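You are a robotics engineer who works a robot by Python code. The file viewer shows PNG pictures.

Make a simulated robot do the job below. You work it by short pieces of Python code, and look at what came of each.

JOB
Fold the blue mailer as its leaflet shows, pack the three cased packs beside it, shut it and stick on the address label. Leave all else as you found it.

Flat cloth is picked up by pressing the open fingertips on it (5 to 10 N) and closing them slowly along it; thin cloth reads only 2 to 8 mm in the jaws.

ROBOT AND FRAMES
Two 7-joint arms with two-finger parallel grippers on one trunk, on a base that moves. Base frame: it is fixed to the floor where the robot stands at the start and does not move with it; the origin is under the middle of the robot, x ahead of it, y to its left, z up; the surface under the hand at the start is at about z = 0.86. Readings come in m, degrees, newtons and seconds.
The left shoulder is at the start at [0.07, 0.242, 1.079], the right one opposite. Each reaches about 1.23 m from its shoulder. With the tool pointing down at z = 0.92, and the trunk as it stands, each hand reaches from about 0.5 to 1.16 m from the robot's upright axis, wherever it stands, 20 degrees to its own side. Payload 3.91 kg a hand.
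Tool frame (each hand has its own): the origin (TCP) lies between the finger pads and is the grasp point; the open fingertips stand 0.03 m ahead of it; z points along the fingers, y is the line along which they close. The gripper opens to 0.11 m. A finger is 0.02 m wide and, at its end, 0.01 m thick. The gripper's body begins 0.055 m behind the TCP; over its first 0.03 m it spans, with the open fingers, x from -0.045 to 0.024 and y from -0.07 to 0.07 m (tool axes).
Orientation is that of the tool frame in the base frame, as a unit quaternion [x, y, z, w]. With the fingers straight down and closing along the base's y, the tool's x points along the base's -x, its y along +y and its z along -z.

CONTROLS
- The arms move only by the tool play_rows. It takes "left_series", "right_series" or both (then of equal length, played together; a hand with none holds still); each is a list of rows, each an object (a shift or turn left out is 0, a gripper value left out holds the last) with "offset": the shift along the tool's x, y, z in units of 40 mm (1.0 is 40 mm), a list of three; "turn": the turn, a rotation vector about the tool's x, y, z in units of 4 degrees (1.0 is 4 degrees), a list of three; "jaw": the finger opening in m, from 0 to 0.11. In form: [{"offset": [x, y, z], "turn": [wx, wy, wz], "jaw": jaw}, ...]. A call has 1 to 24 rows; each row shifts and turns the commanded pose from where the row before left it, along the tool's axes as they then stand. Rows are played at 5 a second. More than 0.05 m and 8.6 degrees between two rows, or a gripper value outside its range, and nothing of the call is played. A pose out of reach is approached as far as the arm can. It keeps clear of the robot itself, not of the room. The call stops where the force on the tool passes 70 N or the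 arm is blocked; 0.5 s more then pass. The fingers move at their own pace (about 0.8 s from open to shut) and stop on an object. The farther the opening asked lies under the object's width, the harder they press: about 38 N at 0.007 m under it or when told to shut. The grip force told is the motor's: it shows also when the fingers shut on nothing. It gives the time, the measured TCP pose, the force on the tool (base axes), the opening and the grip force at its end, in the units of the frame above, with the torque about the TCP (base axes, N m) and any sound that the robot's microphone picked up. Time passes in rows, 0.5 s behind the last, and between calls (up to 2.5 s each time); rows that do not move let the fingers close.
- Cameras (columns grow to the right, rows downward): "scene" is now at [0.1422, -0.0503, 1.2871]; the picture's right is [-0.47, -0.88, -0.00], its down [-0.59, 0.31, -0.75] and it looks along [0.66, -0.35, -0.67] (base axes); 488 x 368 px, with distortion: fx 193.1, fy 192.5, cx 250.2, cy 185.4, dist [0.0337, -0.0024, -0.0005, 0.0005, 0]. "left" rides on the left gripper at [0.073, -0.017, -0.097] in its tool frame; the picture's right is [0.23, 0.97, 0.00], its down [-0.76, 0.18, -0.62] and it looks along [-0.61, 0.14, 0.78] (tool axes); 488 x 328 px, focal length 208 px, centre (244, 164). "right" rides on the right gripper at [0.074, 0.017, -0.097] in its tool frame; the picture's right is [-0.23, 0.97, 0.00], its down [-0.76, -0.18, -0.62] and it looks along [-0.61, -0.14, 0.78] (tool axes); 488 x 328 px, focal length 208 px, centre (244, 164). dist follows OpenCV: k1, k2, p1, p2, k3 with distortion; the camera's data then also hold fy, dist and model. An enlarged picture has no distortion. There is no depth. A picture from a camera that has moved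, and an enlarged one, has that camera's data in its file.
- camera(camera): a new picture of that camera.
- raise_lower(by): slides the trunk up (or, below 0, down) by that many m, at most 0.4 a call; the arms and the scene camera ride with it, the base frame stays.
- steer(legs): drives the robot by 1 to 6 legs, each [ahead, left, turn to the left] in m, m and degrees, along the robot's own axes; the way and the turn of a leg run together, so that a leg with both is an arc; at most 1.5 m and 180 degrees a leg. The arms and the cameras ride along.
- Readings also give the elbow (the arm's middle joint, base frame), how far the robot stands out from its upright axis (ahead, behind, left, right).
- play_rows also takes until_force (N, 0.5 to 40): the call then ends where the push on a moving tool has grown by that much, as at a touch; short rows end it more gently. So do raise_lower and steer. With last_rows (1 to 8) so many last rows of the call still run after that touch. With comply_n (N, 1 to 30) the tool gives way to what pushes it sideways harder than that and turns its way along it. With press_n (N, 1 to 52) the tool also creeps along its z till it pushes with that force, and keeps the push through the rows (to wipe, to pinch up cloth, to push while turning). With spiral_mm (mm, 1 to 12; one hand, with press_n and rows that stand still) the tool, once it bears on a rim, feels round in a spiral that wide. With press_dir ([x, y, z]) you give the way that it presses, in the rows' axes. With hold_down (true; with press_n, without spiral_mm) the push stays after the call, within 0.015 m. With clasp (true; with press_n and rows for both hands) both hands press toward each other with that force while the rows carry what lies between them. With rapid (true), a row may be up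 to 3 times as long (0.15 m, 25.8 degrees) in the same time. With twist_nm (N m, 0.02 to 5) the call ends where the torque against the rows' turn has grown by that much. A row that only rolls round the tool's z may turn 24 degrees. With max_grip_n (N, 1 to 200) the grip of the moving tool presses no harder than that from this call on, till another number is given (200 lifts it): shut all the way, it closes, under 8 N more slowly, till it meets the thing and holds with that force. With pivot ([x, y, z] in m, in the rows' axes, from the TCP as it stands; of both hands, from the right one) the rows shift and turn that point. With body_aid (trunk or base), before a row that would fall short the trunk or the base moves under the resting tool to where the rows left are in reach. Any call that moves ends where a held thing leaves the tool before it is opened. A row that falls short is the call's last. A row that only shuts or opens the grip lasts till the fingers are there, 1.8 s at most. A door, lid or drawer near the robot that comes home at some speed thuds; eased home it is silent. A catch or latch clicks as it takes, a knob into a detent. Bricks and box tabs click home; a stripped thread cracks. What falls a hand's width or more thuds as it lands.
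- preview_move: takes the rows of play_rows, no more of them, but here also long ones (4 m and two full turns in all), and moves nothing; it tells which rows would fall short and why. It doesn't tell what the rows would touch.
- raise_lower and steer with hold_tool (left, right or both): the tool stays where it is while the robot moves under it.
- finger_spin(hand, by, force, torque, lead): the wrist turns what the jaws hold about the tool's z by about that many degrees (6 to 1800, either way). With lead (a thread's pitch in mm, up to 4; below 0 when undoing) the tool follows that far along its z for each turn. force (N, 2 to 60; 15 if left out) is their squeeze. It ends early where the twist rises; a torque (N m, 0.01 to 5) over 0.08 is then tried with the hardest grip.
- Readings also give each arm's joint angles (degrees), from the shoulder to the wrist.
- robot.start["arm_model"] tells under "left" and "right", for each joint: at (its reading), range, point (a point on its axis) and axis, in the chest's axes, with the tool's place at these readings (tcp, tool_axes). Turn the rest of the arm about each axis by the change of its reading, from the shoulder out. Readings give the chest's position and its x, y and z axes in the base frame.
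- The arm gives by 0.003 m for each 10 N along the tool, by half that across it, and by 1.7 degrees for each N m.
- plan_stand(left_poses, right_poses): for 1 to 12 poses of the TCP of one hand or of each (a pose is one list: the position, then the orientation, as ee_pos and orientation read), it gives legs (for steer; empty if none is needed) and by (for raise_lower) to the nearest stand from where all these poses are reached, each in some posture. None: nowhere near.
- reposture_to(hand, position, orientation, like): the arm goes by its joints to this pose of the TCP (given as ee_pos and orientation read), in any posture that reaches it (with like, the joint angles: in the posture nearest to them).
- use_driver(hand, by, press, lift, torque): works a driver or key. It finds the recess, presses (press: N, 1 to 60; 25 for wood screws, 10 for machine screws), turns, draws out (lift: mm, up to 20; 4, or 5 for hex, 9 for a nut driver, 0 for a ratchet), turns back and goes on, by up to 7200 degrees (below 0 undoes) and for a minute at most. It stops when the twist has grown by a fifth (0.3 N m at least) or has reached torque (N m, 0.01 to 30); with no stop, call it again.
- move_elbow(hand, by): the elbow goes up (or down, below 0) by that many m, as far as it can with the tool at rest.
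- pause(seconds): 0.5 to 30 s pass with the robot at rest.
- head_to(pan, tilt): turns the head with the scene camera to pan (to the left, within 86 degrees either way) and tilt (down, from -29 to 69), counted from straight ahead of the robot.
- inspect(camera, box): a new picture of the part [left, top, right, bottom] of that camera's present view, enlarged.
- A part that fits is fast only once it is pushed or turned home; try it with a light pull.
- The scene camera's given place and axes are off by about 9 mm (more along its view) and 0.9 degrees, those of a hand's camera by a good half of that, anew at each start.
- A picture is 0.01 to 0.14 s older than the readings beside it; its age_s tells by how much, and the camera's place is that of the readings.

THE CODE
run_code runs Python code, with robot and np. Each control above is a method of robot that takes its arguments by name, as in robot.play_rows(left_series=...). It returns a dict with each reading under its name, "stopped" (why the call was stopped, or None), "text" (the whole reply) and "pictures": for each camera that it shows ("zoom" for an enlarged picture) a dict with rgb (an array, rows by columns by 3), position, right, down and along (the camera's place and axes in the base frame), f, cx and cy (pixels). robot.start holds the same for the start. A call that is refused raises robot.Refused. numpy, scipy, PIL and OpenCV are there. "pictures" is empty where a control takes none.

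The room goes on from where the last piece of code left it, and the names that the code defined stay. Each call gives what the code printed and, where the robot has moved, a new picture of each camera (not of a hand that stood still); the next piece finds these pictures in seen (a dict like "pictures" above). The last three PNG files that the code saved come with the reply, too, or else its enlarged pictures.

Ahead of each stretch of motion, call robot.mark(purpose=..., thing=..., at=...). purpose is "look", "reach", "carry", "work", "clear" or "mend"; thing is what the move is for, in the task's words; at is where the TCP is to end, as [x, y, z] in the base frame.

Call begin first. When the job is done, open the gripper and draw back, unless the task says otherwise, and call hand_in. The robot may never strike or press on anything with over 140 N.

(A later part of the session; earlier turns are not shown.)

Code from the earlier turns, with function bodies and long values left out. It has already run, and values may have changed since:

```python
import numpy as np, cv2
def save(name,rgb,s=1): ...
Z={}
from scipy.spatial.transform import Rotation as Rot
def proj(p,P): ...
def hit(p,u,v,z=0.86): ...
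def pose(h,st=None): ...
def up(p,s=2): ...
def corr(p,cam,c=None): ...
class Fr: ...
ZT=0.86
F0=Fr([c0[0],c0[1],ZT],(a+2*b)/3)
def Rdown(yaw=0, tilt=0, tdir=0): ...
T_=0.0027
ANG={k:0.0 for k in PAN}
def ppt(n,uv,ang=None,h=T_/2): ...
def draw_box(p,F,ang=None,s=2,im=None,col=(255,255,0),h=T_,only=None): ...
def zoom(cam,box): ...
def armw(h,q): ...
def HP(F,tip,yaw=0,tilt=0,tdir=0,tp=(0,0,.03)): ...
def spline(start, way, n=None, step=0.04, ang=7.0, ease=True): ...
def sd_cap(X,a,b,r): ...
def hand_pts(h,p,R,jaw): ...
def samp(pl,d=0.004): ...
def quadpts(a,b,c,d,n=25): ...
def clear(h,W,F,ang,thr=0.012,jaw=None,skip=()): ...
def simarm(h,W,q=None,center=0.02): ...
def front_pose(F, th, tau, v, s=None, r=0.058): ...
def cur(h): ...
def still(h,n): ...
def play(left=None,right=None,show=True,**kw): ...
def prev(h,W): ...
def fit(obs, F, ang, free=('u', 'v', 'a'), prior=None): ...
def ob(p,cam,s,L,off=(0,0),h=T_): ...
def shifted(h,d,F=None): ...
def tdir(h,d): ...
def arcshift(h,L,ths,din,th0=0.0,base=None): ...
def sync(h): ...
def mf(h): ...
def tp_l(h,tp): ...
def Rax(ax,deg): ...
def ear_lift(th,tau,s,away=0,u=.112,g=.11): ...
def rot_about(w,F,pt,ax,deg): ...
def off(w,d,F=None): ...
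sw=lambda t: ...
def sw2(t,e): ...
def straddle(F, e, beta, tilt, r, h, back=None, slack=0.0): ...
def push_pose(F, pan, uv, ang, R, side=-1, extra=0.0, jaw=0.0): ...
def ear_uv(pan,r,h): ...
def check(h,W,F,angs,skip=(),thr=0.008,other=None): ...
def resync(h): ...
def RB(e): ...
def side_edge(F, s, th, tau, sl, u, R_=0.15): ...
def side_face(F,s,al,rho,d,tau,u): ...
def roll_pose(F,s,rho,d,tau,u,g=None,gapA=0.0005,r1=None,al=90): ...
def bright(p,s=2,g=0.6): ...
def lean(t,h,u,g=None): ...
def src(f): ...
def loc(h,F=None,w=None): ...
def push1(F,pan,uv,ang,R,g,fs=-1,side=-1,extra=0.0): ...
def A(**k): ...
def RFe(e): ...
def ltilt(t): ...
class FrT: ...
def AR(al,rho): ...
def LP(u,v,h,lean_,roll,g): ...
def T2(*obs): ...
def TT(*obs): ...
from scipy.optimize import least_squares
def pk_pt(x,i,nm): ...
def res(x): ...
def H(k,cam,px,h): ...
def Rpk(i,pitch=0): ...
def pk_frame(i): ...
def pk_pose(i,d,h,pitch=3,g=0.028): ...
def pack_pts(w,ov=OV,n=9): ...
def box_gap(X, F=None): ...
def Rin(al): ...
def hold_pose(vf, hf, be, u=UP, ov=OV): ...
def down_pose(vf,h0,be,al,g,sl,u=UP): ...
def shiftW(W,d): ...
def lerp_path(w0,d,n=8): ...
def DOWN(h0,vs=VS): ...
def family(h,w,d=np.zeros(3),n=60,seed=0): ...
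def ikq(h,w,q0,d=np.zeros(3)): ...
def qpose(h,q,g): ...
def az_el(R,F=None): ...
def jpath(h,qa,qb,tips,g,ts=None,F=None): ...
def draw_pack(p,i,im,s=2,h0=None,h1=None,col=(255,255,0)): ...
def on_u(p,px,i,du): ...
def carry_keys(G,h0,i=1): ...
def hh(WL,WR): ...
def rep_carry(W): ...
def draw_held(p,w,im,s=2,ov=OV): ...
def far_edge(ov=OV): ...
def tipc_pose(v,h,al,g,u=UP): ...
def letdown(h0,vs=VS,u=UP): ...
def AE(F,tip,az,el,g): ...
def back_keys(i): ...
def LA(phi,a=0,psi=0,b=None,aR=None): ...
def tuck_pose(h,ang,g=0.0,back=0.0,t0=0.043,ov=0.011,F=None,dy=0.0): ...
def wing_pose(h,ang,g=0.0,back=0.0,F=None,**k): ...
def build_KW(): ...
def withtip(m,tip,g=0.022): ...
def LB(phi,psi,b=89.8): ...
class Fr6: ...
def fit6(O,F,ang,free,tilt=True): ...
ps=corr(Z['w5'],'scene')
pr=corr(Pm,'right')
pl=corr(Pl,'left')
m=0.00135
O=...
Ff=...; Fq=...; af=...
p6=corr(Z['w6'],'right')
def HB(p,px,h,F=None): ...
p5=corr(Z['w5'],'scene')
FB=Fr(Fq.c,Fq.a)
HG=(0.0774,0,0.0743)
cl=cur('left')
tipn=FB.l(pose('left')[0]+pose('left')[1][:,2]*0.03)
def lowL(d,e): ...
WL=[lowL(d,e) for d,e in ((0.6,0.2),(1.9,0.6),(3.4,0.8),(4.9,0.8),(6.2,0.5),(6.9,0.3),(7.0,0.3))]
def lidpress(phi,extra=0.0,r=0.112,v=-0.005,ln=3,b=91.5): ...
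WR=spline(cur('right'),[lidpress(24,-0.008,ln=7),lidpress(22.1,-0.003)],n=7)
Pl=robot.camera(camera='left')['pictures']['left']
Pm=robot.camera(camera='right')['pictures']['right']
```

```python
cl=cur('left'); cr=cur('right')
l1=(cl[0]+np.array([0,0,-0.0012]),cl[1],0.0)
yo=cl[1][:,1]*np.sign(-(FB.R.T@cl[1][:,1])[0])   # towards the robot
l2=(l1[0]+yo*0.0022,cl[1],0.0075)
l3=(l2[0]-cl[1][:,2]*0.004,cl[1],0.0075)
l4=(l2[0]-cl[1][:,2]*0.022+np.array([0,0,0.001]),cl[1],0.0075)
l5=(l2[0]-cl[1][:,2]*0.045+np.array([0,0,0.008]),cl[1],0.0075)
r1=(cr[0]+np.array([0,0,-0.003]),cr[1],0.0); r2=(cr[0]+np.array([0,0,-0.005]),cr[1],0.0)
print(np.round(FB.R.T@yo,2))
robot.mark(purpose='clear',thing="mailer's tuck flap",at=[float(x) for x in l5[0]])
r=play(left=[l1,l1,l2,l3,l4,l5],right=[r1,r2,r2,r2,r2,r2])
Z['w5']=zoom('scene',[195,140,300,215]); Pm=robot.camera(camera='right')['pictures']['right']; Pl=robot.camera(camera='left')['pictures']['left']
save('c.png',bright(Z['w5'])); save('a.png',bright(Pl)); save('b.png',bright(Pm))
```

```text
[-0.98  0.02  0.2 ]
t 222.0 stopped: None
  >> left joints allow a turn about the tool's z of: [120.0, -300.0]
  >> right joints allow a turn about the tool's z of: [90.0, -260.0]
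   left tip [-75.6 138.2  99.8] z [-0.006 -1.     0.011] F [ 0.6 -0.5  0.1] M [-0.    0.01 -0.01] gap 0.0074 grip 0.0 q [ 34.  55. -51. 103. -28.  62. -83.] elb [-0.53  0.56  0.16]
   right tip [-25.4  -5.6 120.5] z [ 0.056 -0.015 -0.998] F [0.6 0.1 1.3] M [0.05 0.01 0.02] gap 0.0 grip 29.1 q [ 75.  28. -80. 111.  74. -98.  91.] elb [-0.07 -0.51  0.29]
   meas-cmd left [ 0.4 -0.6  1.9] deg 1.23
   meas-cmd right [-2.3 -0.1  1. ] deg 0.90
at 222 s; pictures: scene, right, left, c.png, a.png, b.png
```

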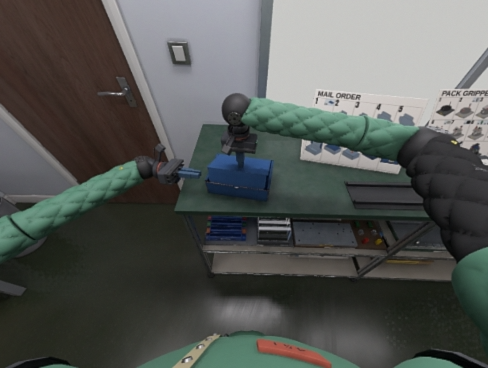

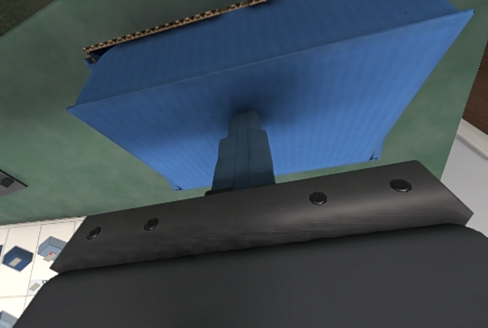

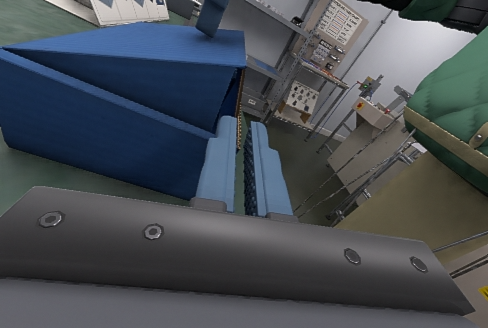

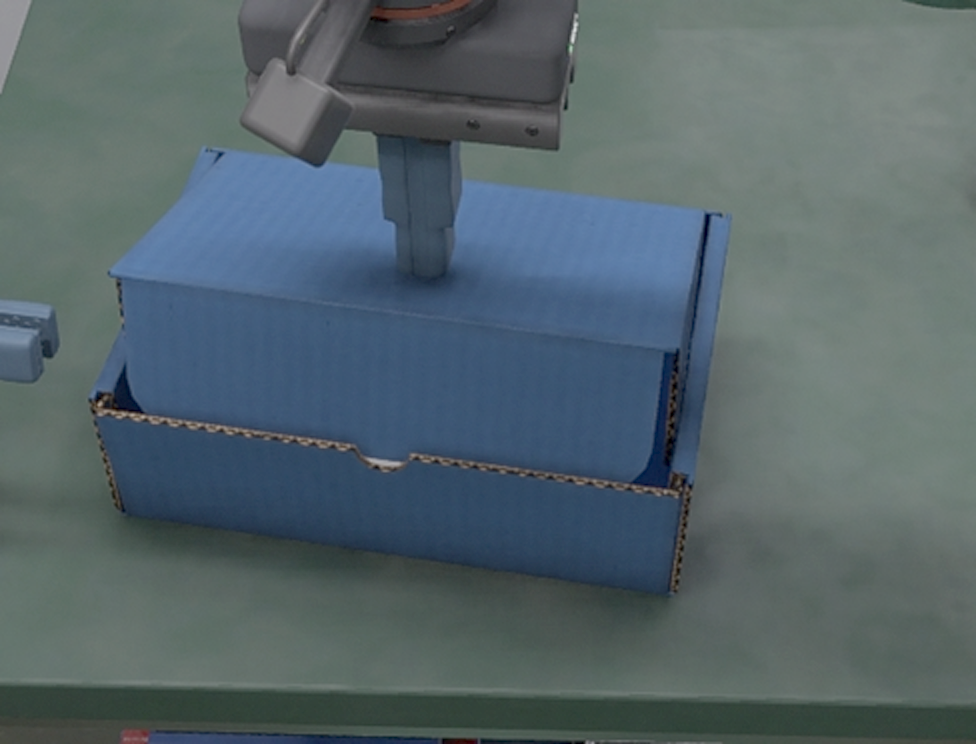

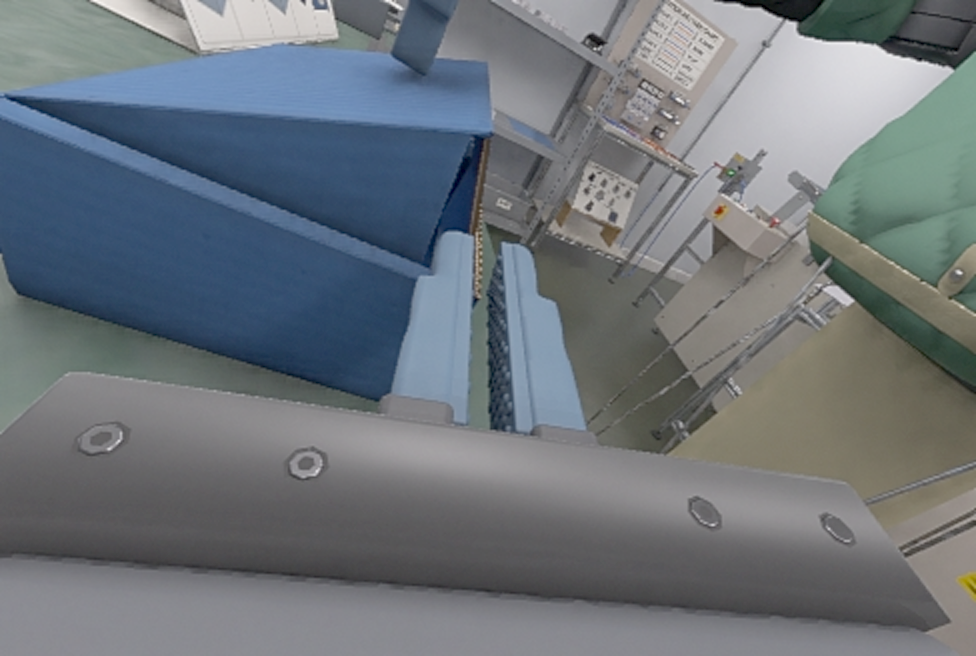

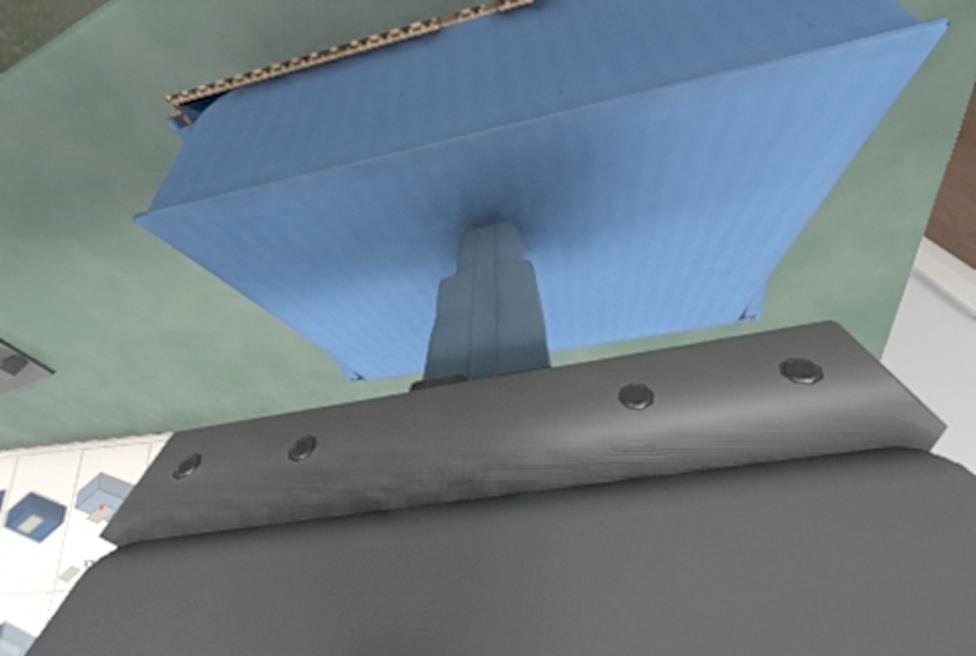

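```python
cr=cur('right')
tip0=FB.l(cr[0]+cr[1][:,2]*0.03); e=tip0+np.array([-0.01,0,0])-np.array(HG); e[1]=0
rr=np.linalg.norm(e); p0=np.degrees(np.arctan2(e[2],-e[0])); print(rr,p0)
W=[]
for p in list(np.arange(p0-2.2,1.5,-2.4))+[0.5,-0.7,-1.8,-2.9,-4.0]:
    t=np.array(HG)+rr*np.array([-np.cos(np.radians(p)),0,np.sin(np.radians(p))])+np.array([0.01,tip0[1],0])
    W.append(HP(FB,t,0,np.interp(p,(0,p0),(0.5,3)),180)+(0.0,))
print(len(W),loc('right',w=W[-1])[0])
robot.mark(purpose='work',thing="mailer's lid",at=[float(x) for x in W[-3][0]])
r=play(right=W,until_force=8)
Z['w5']=zoom('scene',[195,145,300,220]); Pm=robot.camera(camera='right')['pictures']['right']; Pl=robot.camera(camera='left')['pictures']['left']
save('c.png',bright(Z['w5'])); save('a.png',bright(Pl)); save('b.png',bright(Pm))
```

```text
0.11940387561746871 22.20371941126647
13 [-31.7  -5.   66. ]
t 225.2 stopped: stopped in row 13 (right hand): the force on the tool changed by as much as was asked; the commanded pose now lies on the row's line, as far along as the tool got
  >> right joints allow a turn about the tool's z of: [90.0, -260.0]
  >> stopped in row 13 (right hand): the force on the tool changed by as much as was asked; the commanded pose now lies on the row's line, as far along as the tool got
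   right tip [-32.8  -6.6  73.3] z [ 0.011 -0.014 -1.   ] F [0.7 0.3 1.7] M [-0.   -0.08  0.01] gap 0.0 grip 29.3 q [ 72.  28. -82. 110.  73. -95.  90.] elb [-0.08 -0.51  0.27]
   meas-cmd right [0. 0. 0.] deg 0.83
at 225 s; pictures: scene, right, c.png, a.png, b.png
```

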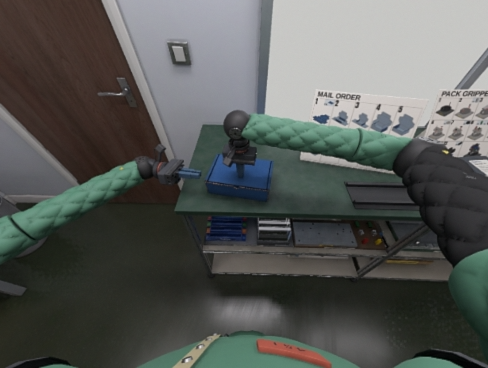

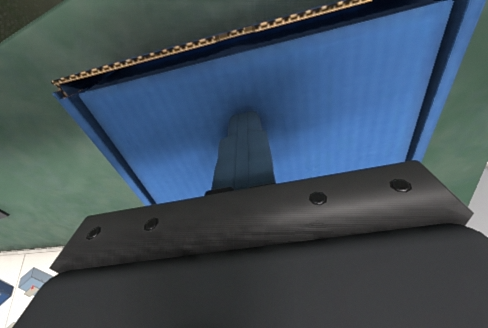

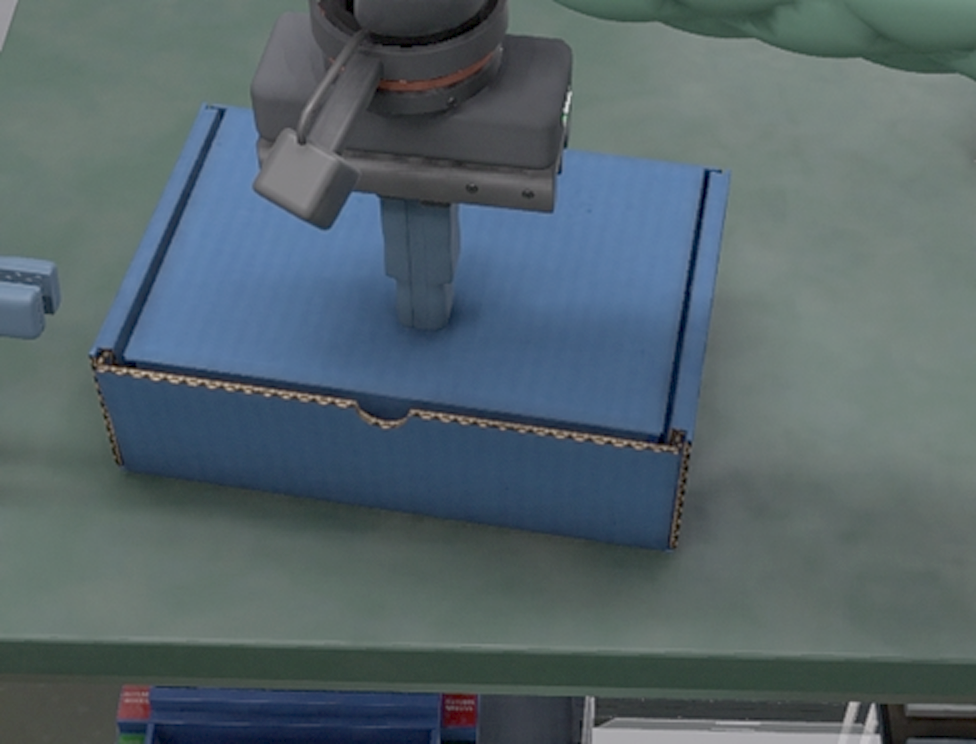

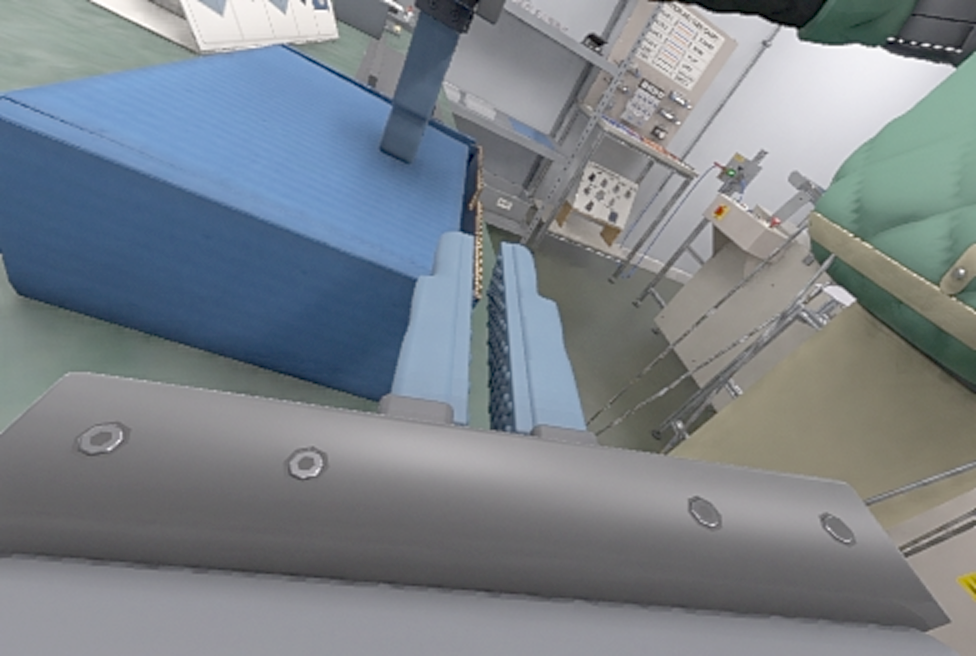

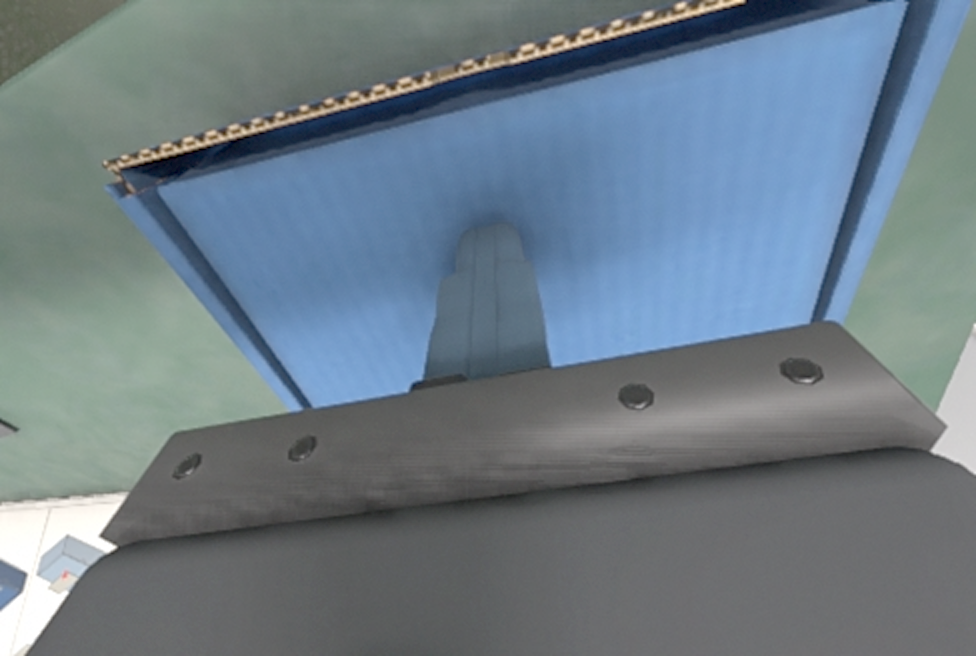

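```python
for k in ('lab','rA','rB','rC','rD','rG','sA','sB','sC','sD'): print(k,np.round(Z[k]['position'],2),round(Z[k]['f']))
LC=np.array([(0.4572,-0.7522,0.9358),(0.4454,-0.8276,0.9355),(0.3452,-0.7351,0.9339),(0.3334,-0.8103,0.9338)])
print(np.round(F0.l(LC)*1000,1))
save('a.png',up(Z['lab'],2)); save('b.png',up(Z['rD'],2)); save('c.png',up(Z['rG'],2))
```

```text
lab [ 0.14 -0.05  1.29] 993
rA [ 0.37 -0.58  1.19] 487
rB [ 0.37 -0.58  1.19] 634
rC [ 0.37 -0.58  1.19] 512
rD [ 0.37 -0.58  1.39] 682
rG [ 0.37 -0.58  1.39] 426
sA [ 0.14 -0.05  1.29] 973
sB [ 0.14 -0.05  1.29] 1105
sC [ 0.14 -0.05  1.29] 1114
sD [ 0.14 -0.05  1.29] 632
[[  12.8 -860.1   75.8]
 [  19.8 -936.1   75.5]
 [-100.  -870.9   73.9]
 [ -93.1 -946.7   73.8]]
at 225 s; pictures: a.png, b.png, c.png
```

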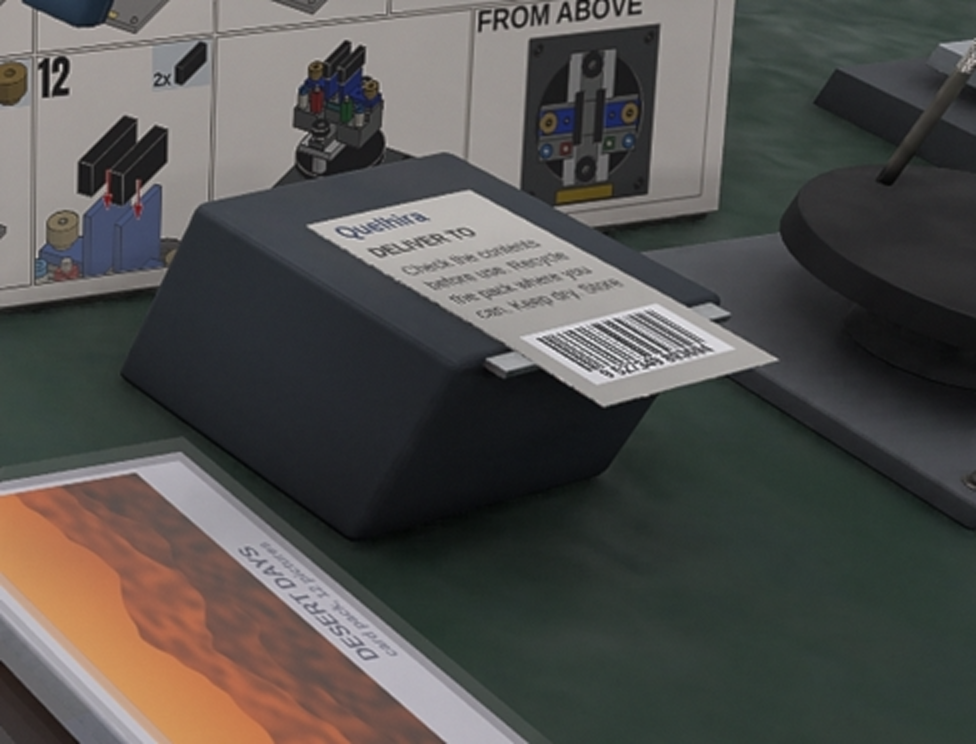

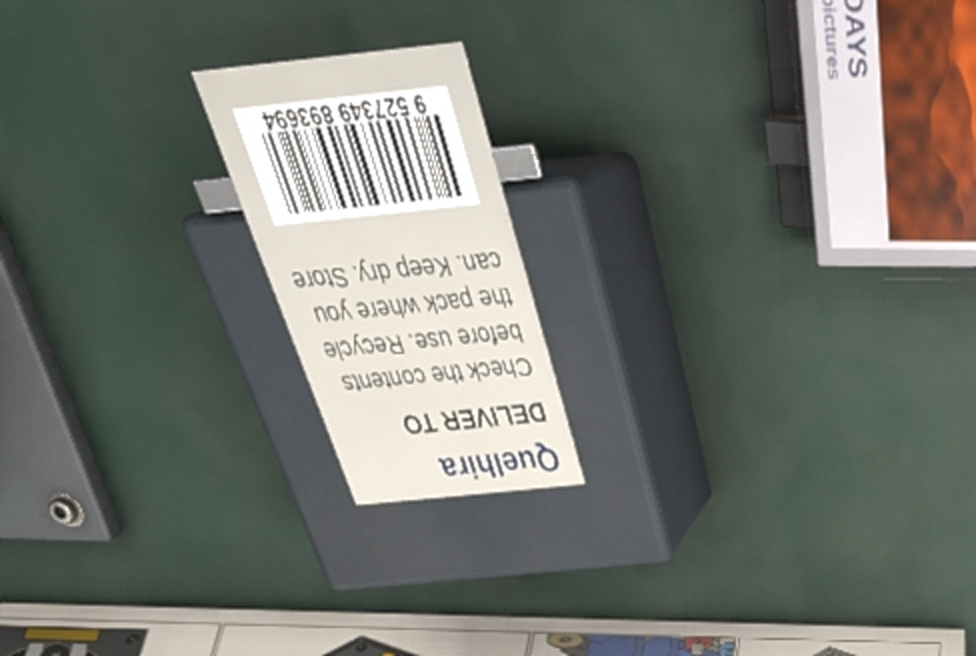

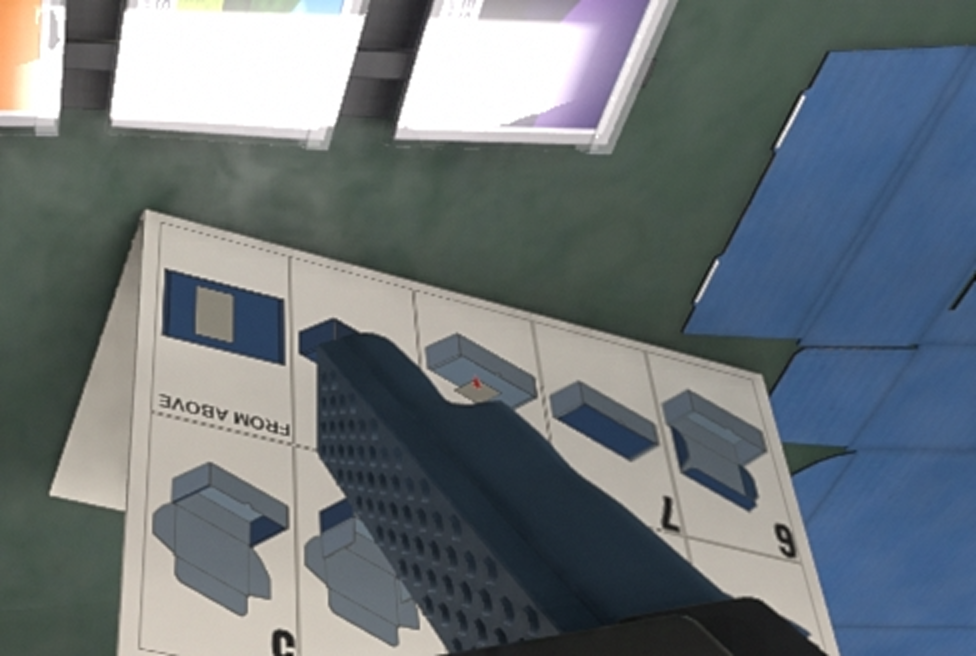

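```python
def norm_pts(box,pts):
    Hm=cv2.getPerspectiveTransform(np.float32(box),np.float32([(0,0),(1,0),(1,1),(0,1)])); return cv2.perspectiveTransform(np.float32([pts]),Hm)[0]
n1=norm_pts([(787,28),(828,330),(686,368),(630,57)],[(784,169),(797,261),(694,289),(677,193)]); print(np.round(n1,3),n1.mean(0))
n2=norm_pts([(712,518),(854,536),(825,621),(684,604)],[(766,539),(812,544),(793,602),(748,597)]); print(np.round(n2,3),n2.mean(0))
im=up(Z['lf2'],2); c=cv2.resize(np.ascontiguousarray(im[440:640,380:880]),None,fx=2.4,fy=2.4,interpolation=cv2.INTER_CUBIC); save('a.png',c)
im=up(Z['packs'],2); c=cv2.resize(np.ascontiguousarray(im[40:210,0:440]),None,fx=2.6,fy=2.6,interpolation=cv2.INTER_CUBIC); save('b.png',c)
ps=corr(Z['w5'],'scene'); pr=corr(Pm,'right')
O=[(ps,'front',(-0.1523,0.118),(97,367),m),(ps,'front',(-0.1523,-0.118),(678,449),m),(ps,'front',(-0.142,0),(384,425),m),(ps,'front',(-0.1523,0.0105),(356,404),m),(ps,'front',(-0.1523,-0.0105),(412,413),m),(ps,'front',(-0.0793,0.118),(124,466),0),(ps,'front',(-0.0793,-0.118),(668,549),0),
   (ps,'lid',(0.307,0.11),(125,359),0),(ps,'lid',(0.307,-0.11),(664,433),0),(ps,'lid',(0.1523,0.11),(226,108),0),(ps,'lid',(0.1523,-0.11),(706,169),0),(pr,'front',(-0.1523,-0.118),(106,163),m),(pr,'lid',(0.307,-0.11),(158,185),0),(pr,'lid',(0.307,0.11),(905,2),0)]
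Fs,as_=fit6(O,FB,LB(-1,90,91),('front','back','lid'),False); print(180-as_['back']-as_['lid'])
save('c.png',draw_box(ps,Fs,as_,s=2,only=('lid','front','tL','tR'),h=0.0))
```

```text
[[0.43  0.148]
 [0.738 0.148]
 [0.746 0.858]
 [0.431 0.861]] [0.5862576  0.50389683]
[[0.41  0.158]
 [0.733 0.149]
 [0.736 0.828]
 [0.418 0.833]] [0.5742043 0.4919207]
fit6 [ 0.1 -0.5  0.   0.  -0.  -1.2] {'front': np.float64(83.3), 'back': np.float64(91.3), 'lid': np.float64(91.2)} rms 0.96 [('front', (-0.0793, 0.118), [1.9, 0.4]), ('lid', (0.1523, 0.11), [1.8, -1.3]), ('front', (-0.1523, -0.118), [-1.9, 0.4]), ('lid', (0.307, 0.11), [0.1, -2.1])]
-2.475592318714803
at 225 s; pictures: a.png, b.png, c.png
```

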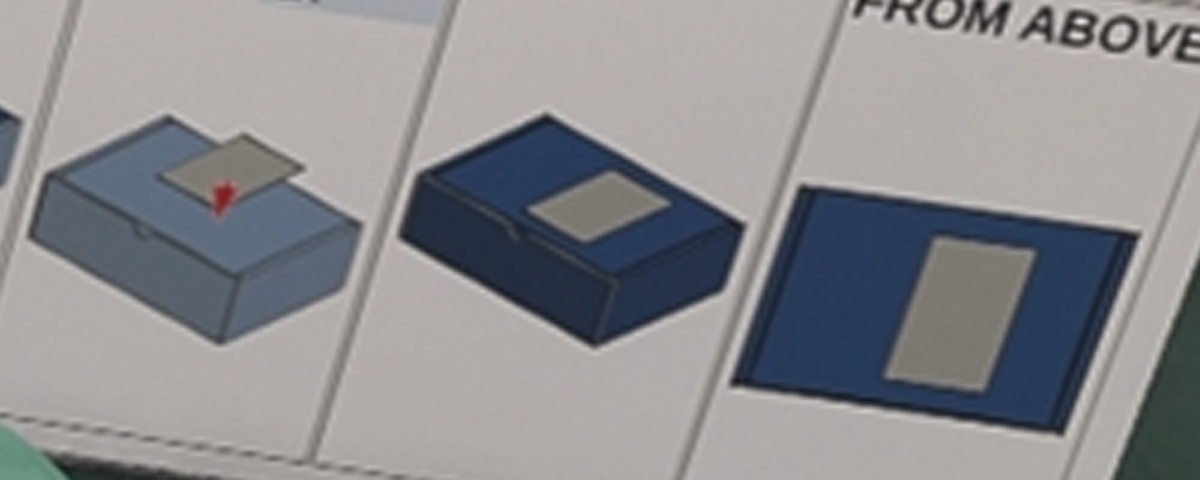

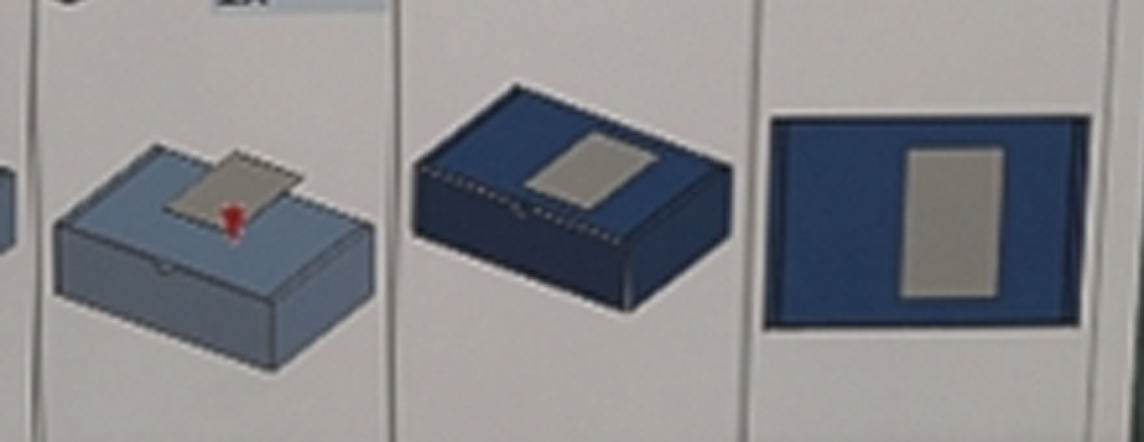

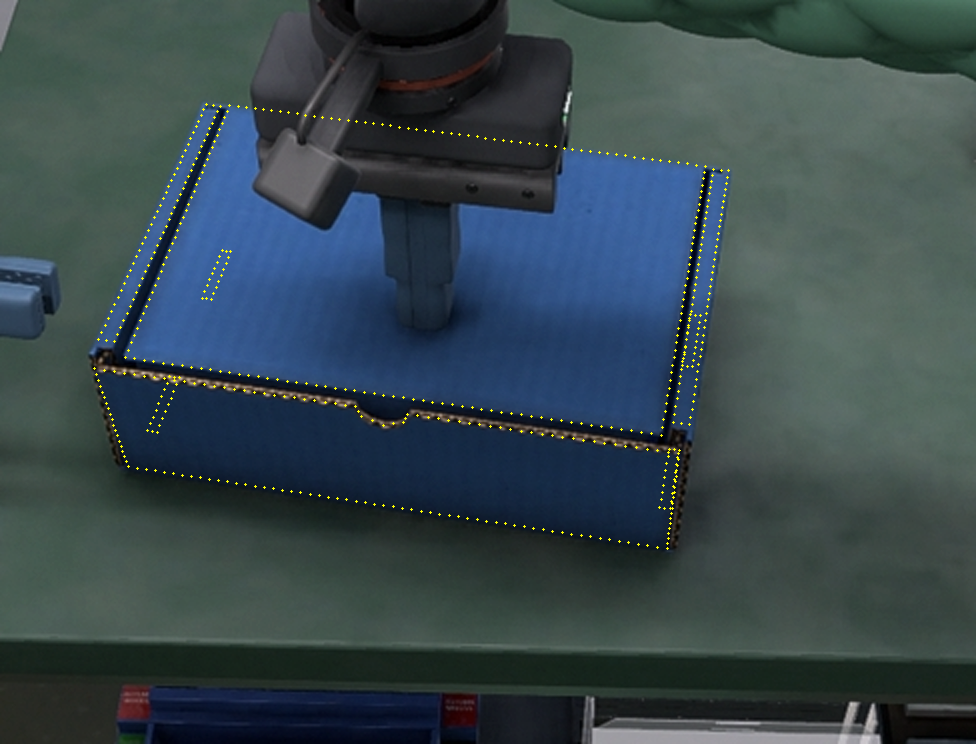

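```python
FB=Fr(Fs.c,Fs.a); ANG=dict(as_); ANG.update(wL=88,wR=88,tuck=88)
LN=F0.l((LC[2]+LC[3])/2); LFar=F0.l((LC[0]+LC[1])/2); dL=(LFar-LN); LAZ=np.degrees(np.arctan2(dL[1],dL[0])); print(LN,LFar,LAZ,np.linalg.norm(dL))
eL=np.array([np.cos(np.radians(LAZ)),np.sin(np.radians(LAZ)),0])
def lab_pose(d,dh=0.0,el=1.0,g=0.02,dv=0.0): return AE(F0,LN+eL*d+np.array([-eL[1]*dv,eL[0]*dv,dh]),LAZ,el,g)
sync('right'); cr=cur('right')
w1=(cr[0]+np.array([0,0,0.03]),cr[1],0.0)
wend=lab_pose(-0.03,0.002,2,0.022)
ms=spline(w1,[wend],n=8,ease=False)
def wt(m,tip,g): return (F0.w(tip)-m[1][:,2]*0.03,m[1],g)
K=[w1,wt(ms[0],(-0.10,-0.03,0.135),0.0),wt(ms[2],(-0.13,-0.26,0.15),0.008),wt(ms[4],(-0.15,-0.52,0.145),0.022),wt(ms[6],(-0.155,-0.78,0.112),0.022),wend]
W1=spline(cr,K,step=0.048,ang=7.8); print(len(W1))
for w in W1: print(loc('right',F0,w)[0],az_el(w[1]),clear('right',w,FB,ANG,thr=0.02),round(1000*F0.l(hand_pts('right',w[0],w[1],0.022))[:,2].min()))
prev('right',W1[::2]+[W1[-1]])
for cen in (0.02,0.05):
    o_=simarm('right',W1,center=cen); Qs=np.array(o_[0] if isinstance(o_,tuple) else o_)
    for q in Qs[::4]: print(np.round(q).astype(int),np.round(F0.l(armw('right',q)[2][3]),2))
```

```text
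[-0.09653351 -0.90876068  0.07385   ] [ 0.01627479 -0.89807765  0.07565   ] 5.409818112525059 0.11332731356561847
27
[-81.4  65.2  97.6] (-9, 90, -1) {} 98
[-83.7  51.6 117.3] (36, 86, -3) {} 116
[-92.6   8.8 129.4] (38, 82, -5) {} 126
[-100.8  -34.6  135.5] (38, 78, -7) {} 131
[-106.7  -71.9  138.9] (37, 74, -9) {} 132
[-112.2 -109.9  142. ] (36, 70, -11) {} 134
[-117.4 -148.4  144.7] (35, 66, -12) {} 135
[-122.2 -187.3  147. ] (34, 62, -13) {} 136
[-126.5 -226.2  148.8] (32, 58, -14) {} 137
[-130.5 -265.1  150.1] (31, 55, -15) {} 137
[-134.4 -304.2  150.7] (30, 51, -16) {} 136
[-138.  -343.4  150.6] (29, 48, -16) {} 135
[-141.3 -382.8  149.9] (27, 44, -16) {} 133
[-144.3 -422.4  148.8] (26, 41, -16) {} 131
[-147.  -462.   147.4] (25, 37, -16) {} 129
[-149.1 -501.6  145.8] (23, 34, -15) {} 127
[-151.2 -541.3  143.9] (22, 31, -14) {} 124
[-154.3 -581.4  140.9] (20, 27, -14) {} 121
[-157.9 -621.7  136.7] (19, 24, -12) {} 116
[-160.7 -662.   131.6] (17, 21, -11) {} 106
[-161.9 -702.   125.6] (16, 18, -10) {} 95
[-160.3 -741.5  119. ] (14, 15, -8) {} 84
[-155.  -780.1  112. ] (12, 12, -7) {} 72
[-147.3 -818.2  103.5] (10, 9, -5) {} 59
[-139.2 -856.4   93.1] (8, 6, -3) {} 44
[-130.6 -894.5   81.4] (6, 3, -1) {} 29
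[-126.4 -911.6   75.8] (5, 2, 0) {} 21
right preview: every row is in reach
right err max 0.0000 qmin [ 15.  29. -89.  75.  61. -91.  83.] qmax [ 82. 109. -62. 135.  79.  51. 118.]
[ 77  29 -87 110  78 -91  90] [-0.19 -0.42  0.32]
[ 80  50 -87 127  71 -77  98] [-0.3  -0.59  0.36]
[ 68  74 -78 135  63 -60  96] [-0.5  -0.71  0.36]
[ 57  94 -74 133  61 -32  93] [-0.67 -0.74  0.44]
[ 35 106 -67 123  75   2  83] [-0.73 -0.73  0.53]
[ 20 108 -66 107  70  32  99] [-0.7  -0.72  0.56]
[ 16  99 -66  85  70  48 112] [-0.67 -0.74  0.48]
right err max 0.0000 qmin [ 12.  29. -94.  75.  61. -87.  88.] qmax [ 85. 109. -61. 135.  81.  52. 118.]
[ 82  29 -92 110  81 -87  91] [-0.19 -0.42  0.35]
[ 80  50 -88 127  71 -77  98] [-0.3  -0.59  0.36]
[ 63  73 -73 135  62 -62  95] [-0.5  -0.71  0.35]
[ 48  94 -66 133  61 -31  94] [-0.67 -0.74  0.44]
[ 37 106 -68 123  70   2  88] [-0.73 -0.73  0.53]
[ 20 108 -67 107  70  32  99] [-0.7  -0.73  0.56]
[ 14  99 -64  85  71  48 112] [-0.67 -0.74  0.48]
at 225 s; pictures: scene
```

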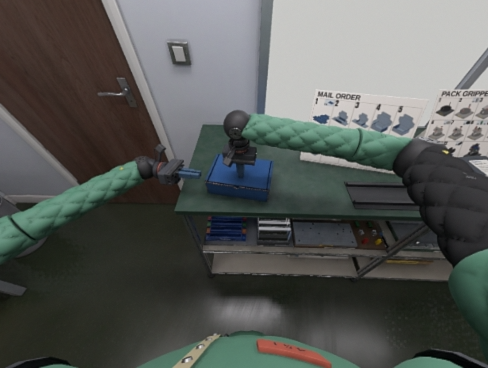

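```python
Wc=[(cr[0]+np.array([0,0,d]),cr[1],0.0) for d in (0.004,0.016,0.032)]
robot.mark(purpose='clear',thing="mailer's lid",at=[float(x) for x in Wc[-1][0]])
r=play(right=Wc)
Z['w7']=zoom('scene',[195,145,300,220]); Pl=robot.camera(camera='left')['pictures']['left']
save('c.png',draw_box(corr(Z['w7'],'scene'),FB,ANG,s=2,only=('lid','front'),h=0.0)); save('a.png',bright(Pl))
```

```text
t 226.1 stopped: None
  >> right joints allow a turn about the tool's z of: [90.0, -260.0]
   right tip [-31.8  -6.2 103.4] z [ 0.011 -0.014 -1.   ] F [0.5 0.1 0.4] M [ 0.03 -0.01 -0.03] gap 0.0 grip 29.4 q [ 73.  28. -80. 110.  75. -97.  90.] elb [-0.07 -0.5   0.28]
   meas-cmd right [ 1.   0.5 -1.9] deg 0.85
at 226 s; pictures: scene, right, c.png, a.png
```

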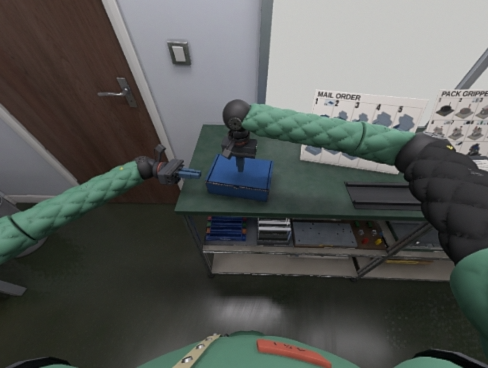

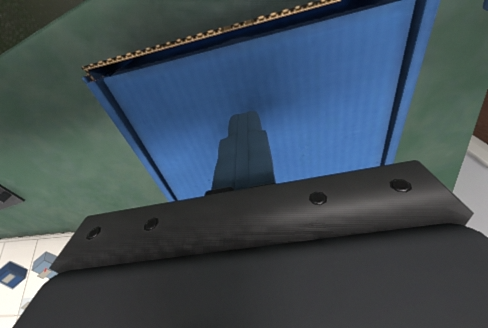

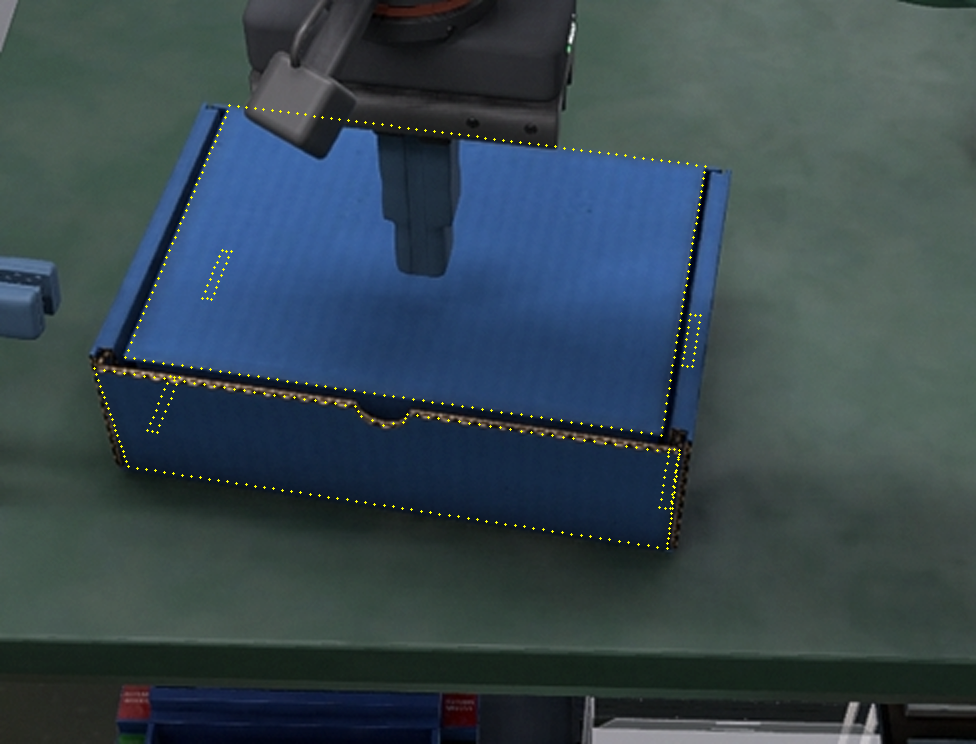

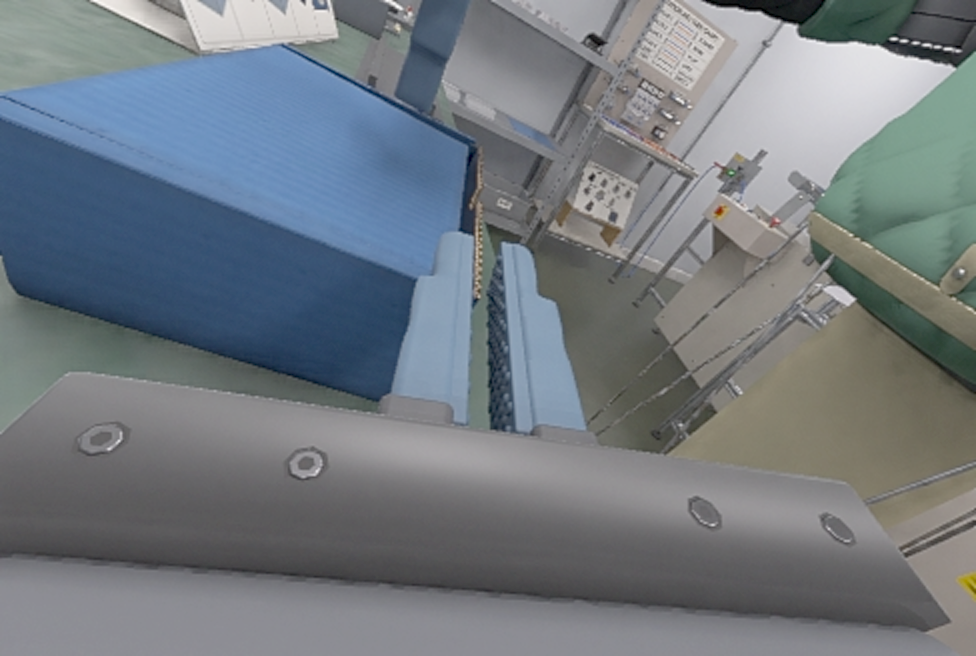

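```python
W1=spline(cur('right'),K[1:],n=24)
st=[np.linalg.norm(b[0]-a[0]) for a,b in zip([cur('right')]+W1[:-1],W1)]; print(len(W1),np.round(max(st),4),np.round(st[:3],3),np.round(st[-3:],3))
print(min(round(1000*F0.l(hand_pts('right',w[0],w[1],0.022))[:,2].min()) for w in W1),[c for c in (clear('right',w,FB,ANG,thr=0.015) for w in W1) if c])
prev('right',W1[1::2])
if len(W1)<=24 and max(st)<=0.05:
    robot.mark(purpose='reach',thing='address label',at=[float(x) for x in W1[-1][0]])
    r=play(right=W1)
    print(loc('right',F0))
    def draw_poly(p,C,im,s=2,col=(255,0,0),n=50):
        for k in range(len(C)):
            for t in np.linspace(0,1,n):
                X=C[k]*(1-t)+C[(k+1)%len(C)]*t
                if (X-p['position'])@np.array(p['along'])<0.02: continue
                x,y=np.array(proj(p,X)).ravel()[:2]*s
                if 0<=x<im.shape[1] and 0<=y<im.shape[0]: cv2.circle(im,(int(x),int(y)),1,col,-1)
        return im
    Z['b1']=zoom('right',[160,20,340,170])
    save('a.png',draw_poly(corr(Z['b1'],'right'),LC[[0,1,3,2]],np.ascontiguousarray(up(Z['b1'],2))))
    save('b.png',up(Z['b1'],2))
```

```text
24 0.0445 [0.024 0.044 0.043] [0.044 0.044 0.02 ]
21 []
right preview: every row is in reach
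t 232.5 stopped: None
  >> right joints allow a turn about the tool's z of: [50.0, -290.0]
   right tip [  94.2 -975.3   85.6] z [ 0.962  0.27  -0.039] F [ 0.3  0.  -0.1] M [-0.    0.03  0.03] gap 0.0217 grip 0.1 q [ 29.  95. -76.  78.  69.  50. 117.] elb [-0.47 -0.91  0.44]
   meas-cmd right [-3.   0.2  9.9] deg 0.58
(array([-129.3, -910.9,   85.6]), array([[-0.095,  0.038,  0.995],
       [ 0.995,  0.013,  0.094],
       [-0.009,  0.999, -0.039]]))
at 233 s; pictures: scene, right, a.png, b.png
```

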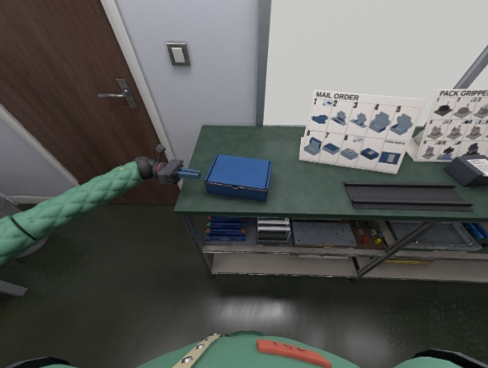

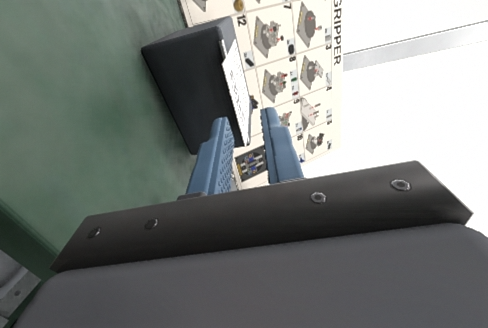

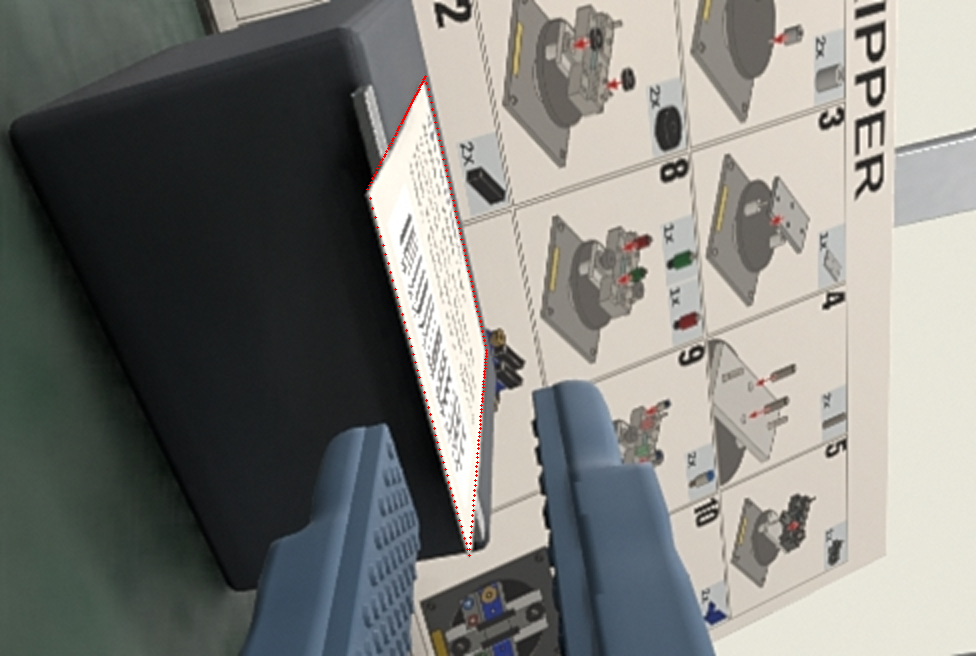

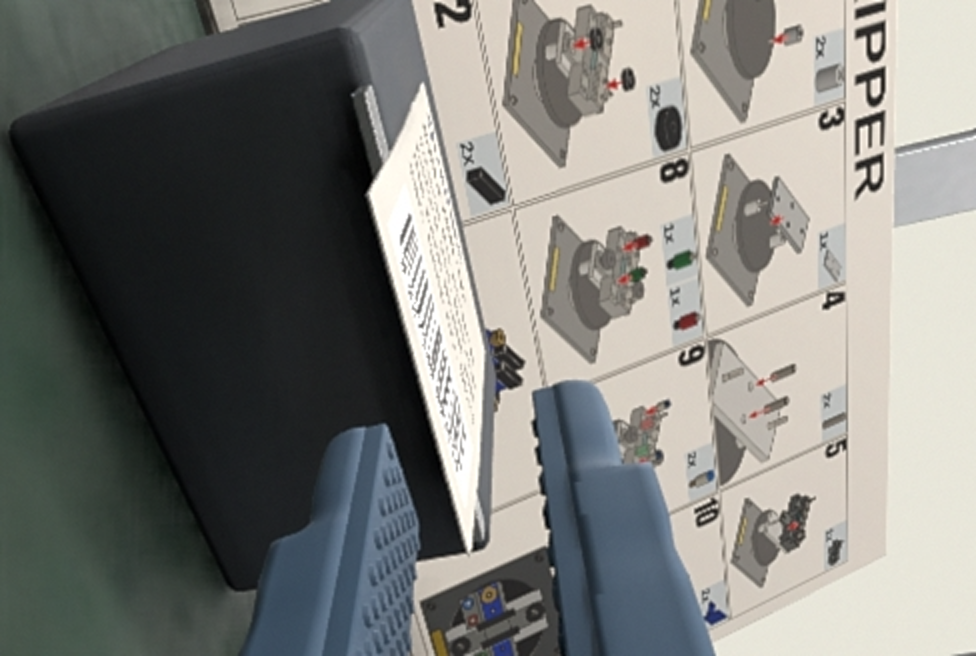

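```python
sync('right')
LOV=0.015
GL=lab_pose(LOV,0.0002,0.5,0.018)
WA=[lab_pose(-0.022,0.006,1.6,0.022),lab_pose(-0.008,0.0015,1.0,0.022),lab_pose(0.005,0.0002,0.5,0.02),lab_pose(0.013,0.0002,0.5,0.018),GL]
print(min(round(1000*F0.l(hand_pts('right',w[0],w[1],0.022))[:,2].min()) for w in WA))
robot.mark(purpose='reach',thing='address label',at=[float(x) for x in GL[0]])
r=play(right=WA)
tip=F0.l(pose('right')[0]+pose('right')[1][:,2]*0.03); err=F0.l(GL[0]+GL[1][:,2]*0.03)-tip; print('err',np.round(err*1000,1))
if not r['stopped'] and np.linalg.norm(err)<0.004:
    c=cur('right'); r=play(right=[(c[0]+F0.R@err,c[1],0.0),(c[0]+F0.R@err,c[1],0.0)])
print(loc('right',F0)[0])
Z['b2']=zoom('right',[160,10,340,160])
save('a.png',draw_poly(corr(Z['b2'],'right'),LC[[0,1,3,2]],np.ascontiguousarray(up(Z['b2'],2))))
```

```text
17
t 233.8 stopped: None
  >> right joints allow a turn about the tool's z of: [50.0, -290.0]
   right tip [ 141.8 -962.8   74.5] z [ 0.963  0.27  -0.006] F [-0.5 -0.9 -0.8] M [ 0.02 -0.04 -0.03] gap 0.0181 grip 0.1 q [ 31.  90. -74.  73.  67.  47. 118.] elb [-0.45 -0.91  0.4 ]
   meas-cmd right [1.3 0.5 0.4] deg 0.56
err [-1.4 -0.2 -0.5]
t 234.4 stopped: None
  >> right joints allow a turn about the tool's z of: [50.0, -290.0]
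   right tip [ 140.  -963.8   76.1] z [ 0.963  0.269 -0.008] F [ 0.6 -0.2  3.2] M [ 0.13 -0.11 -0.21] gap 0.0002 grip 38.0 q [ 31.  90. -74.  73.  67.  48. 118.] elb [-0.45 -0.91  0.4 ]
   meas-cmd right [0.9 0.1 2.4] deg 0.29
[ -82.1 -907.7   76.1]
at 234 s; pictures: scene, right, a.png
```

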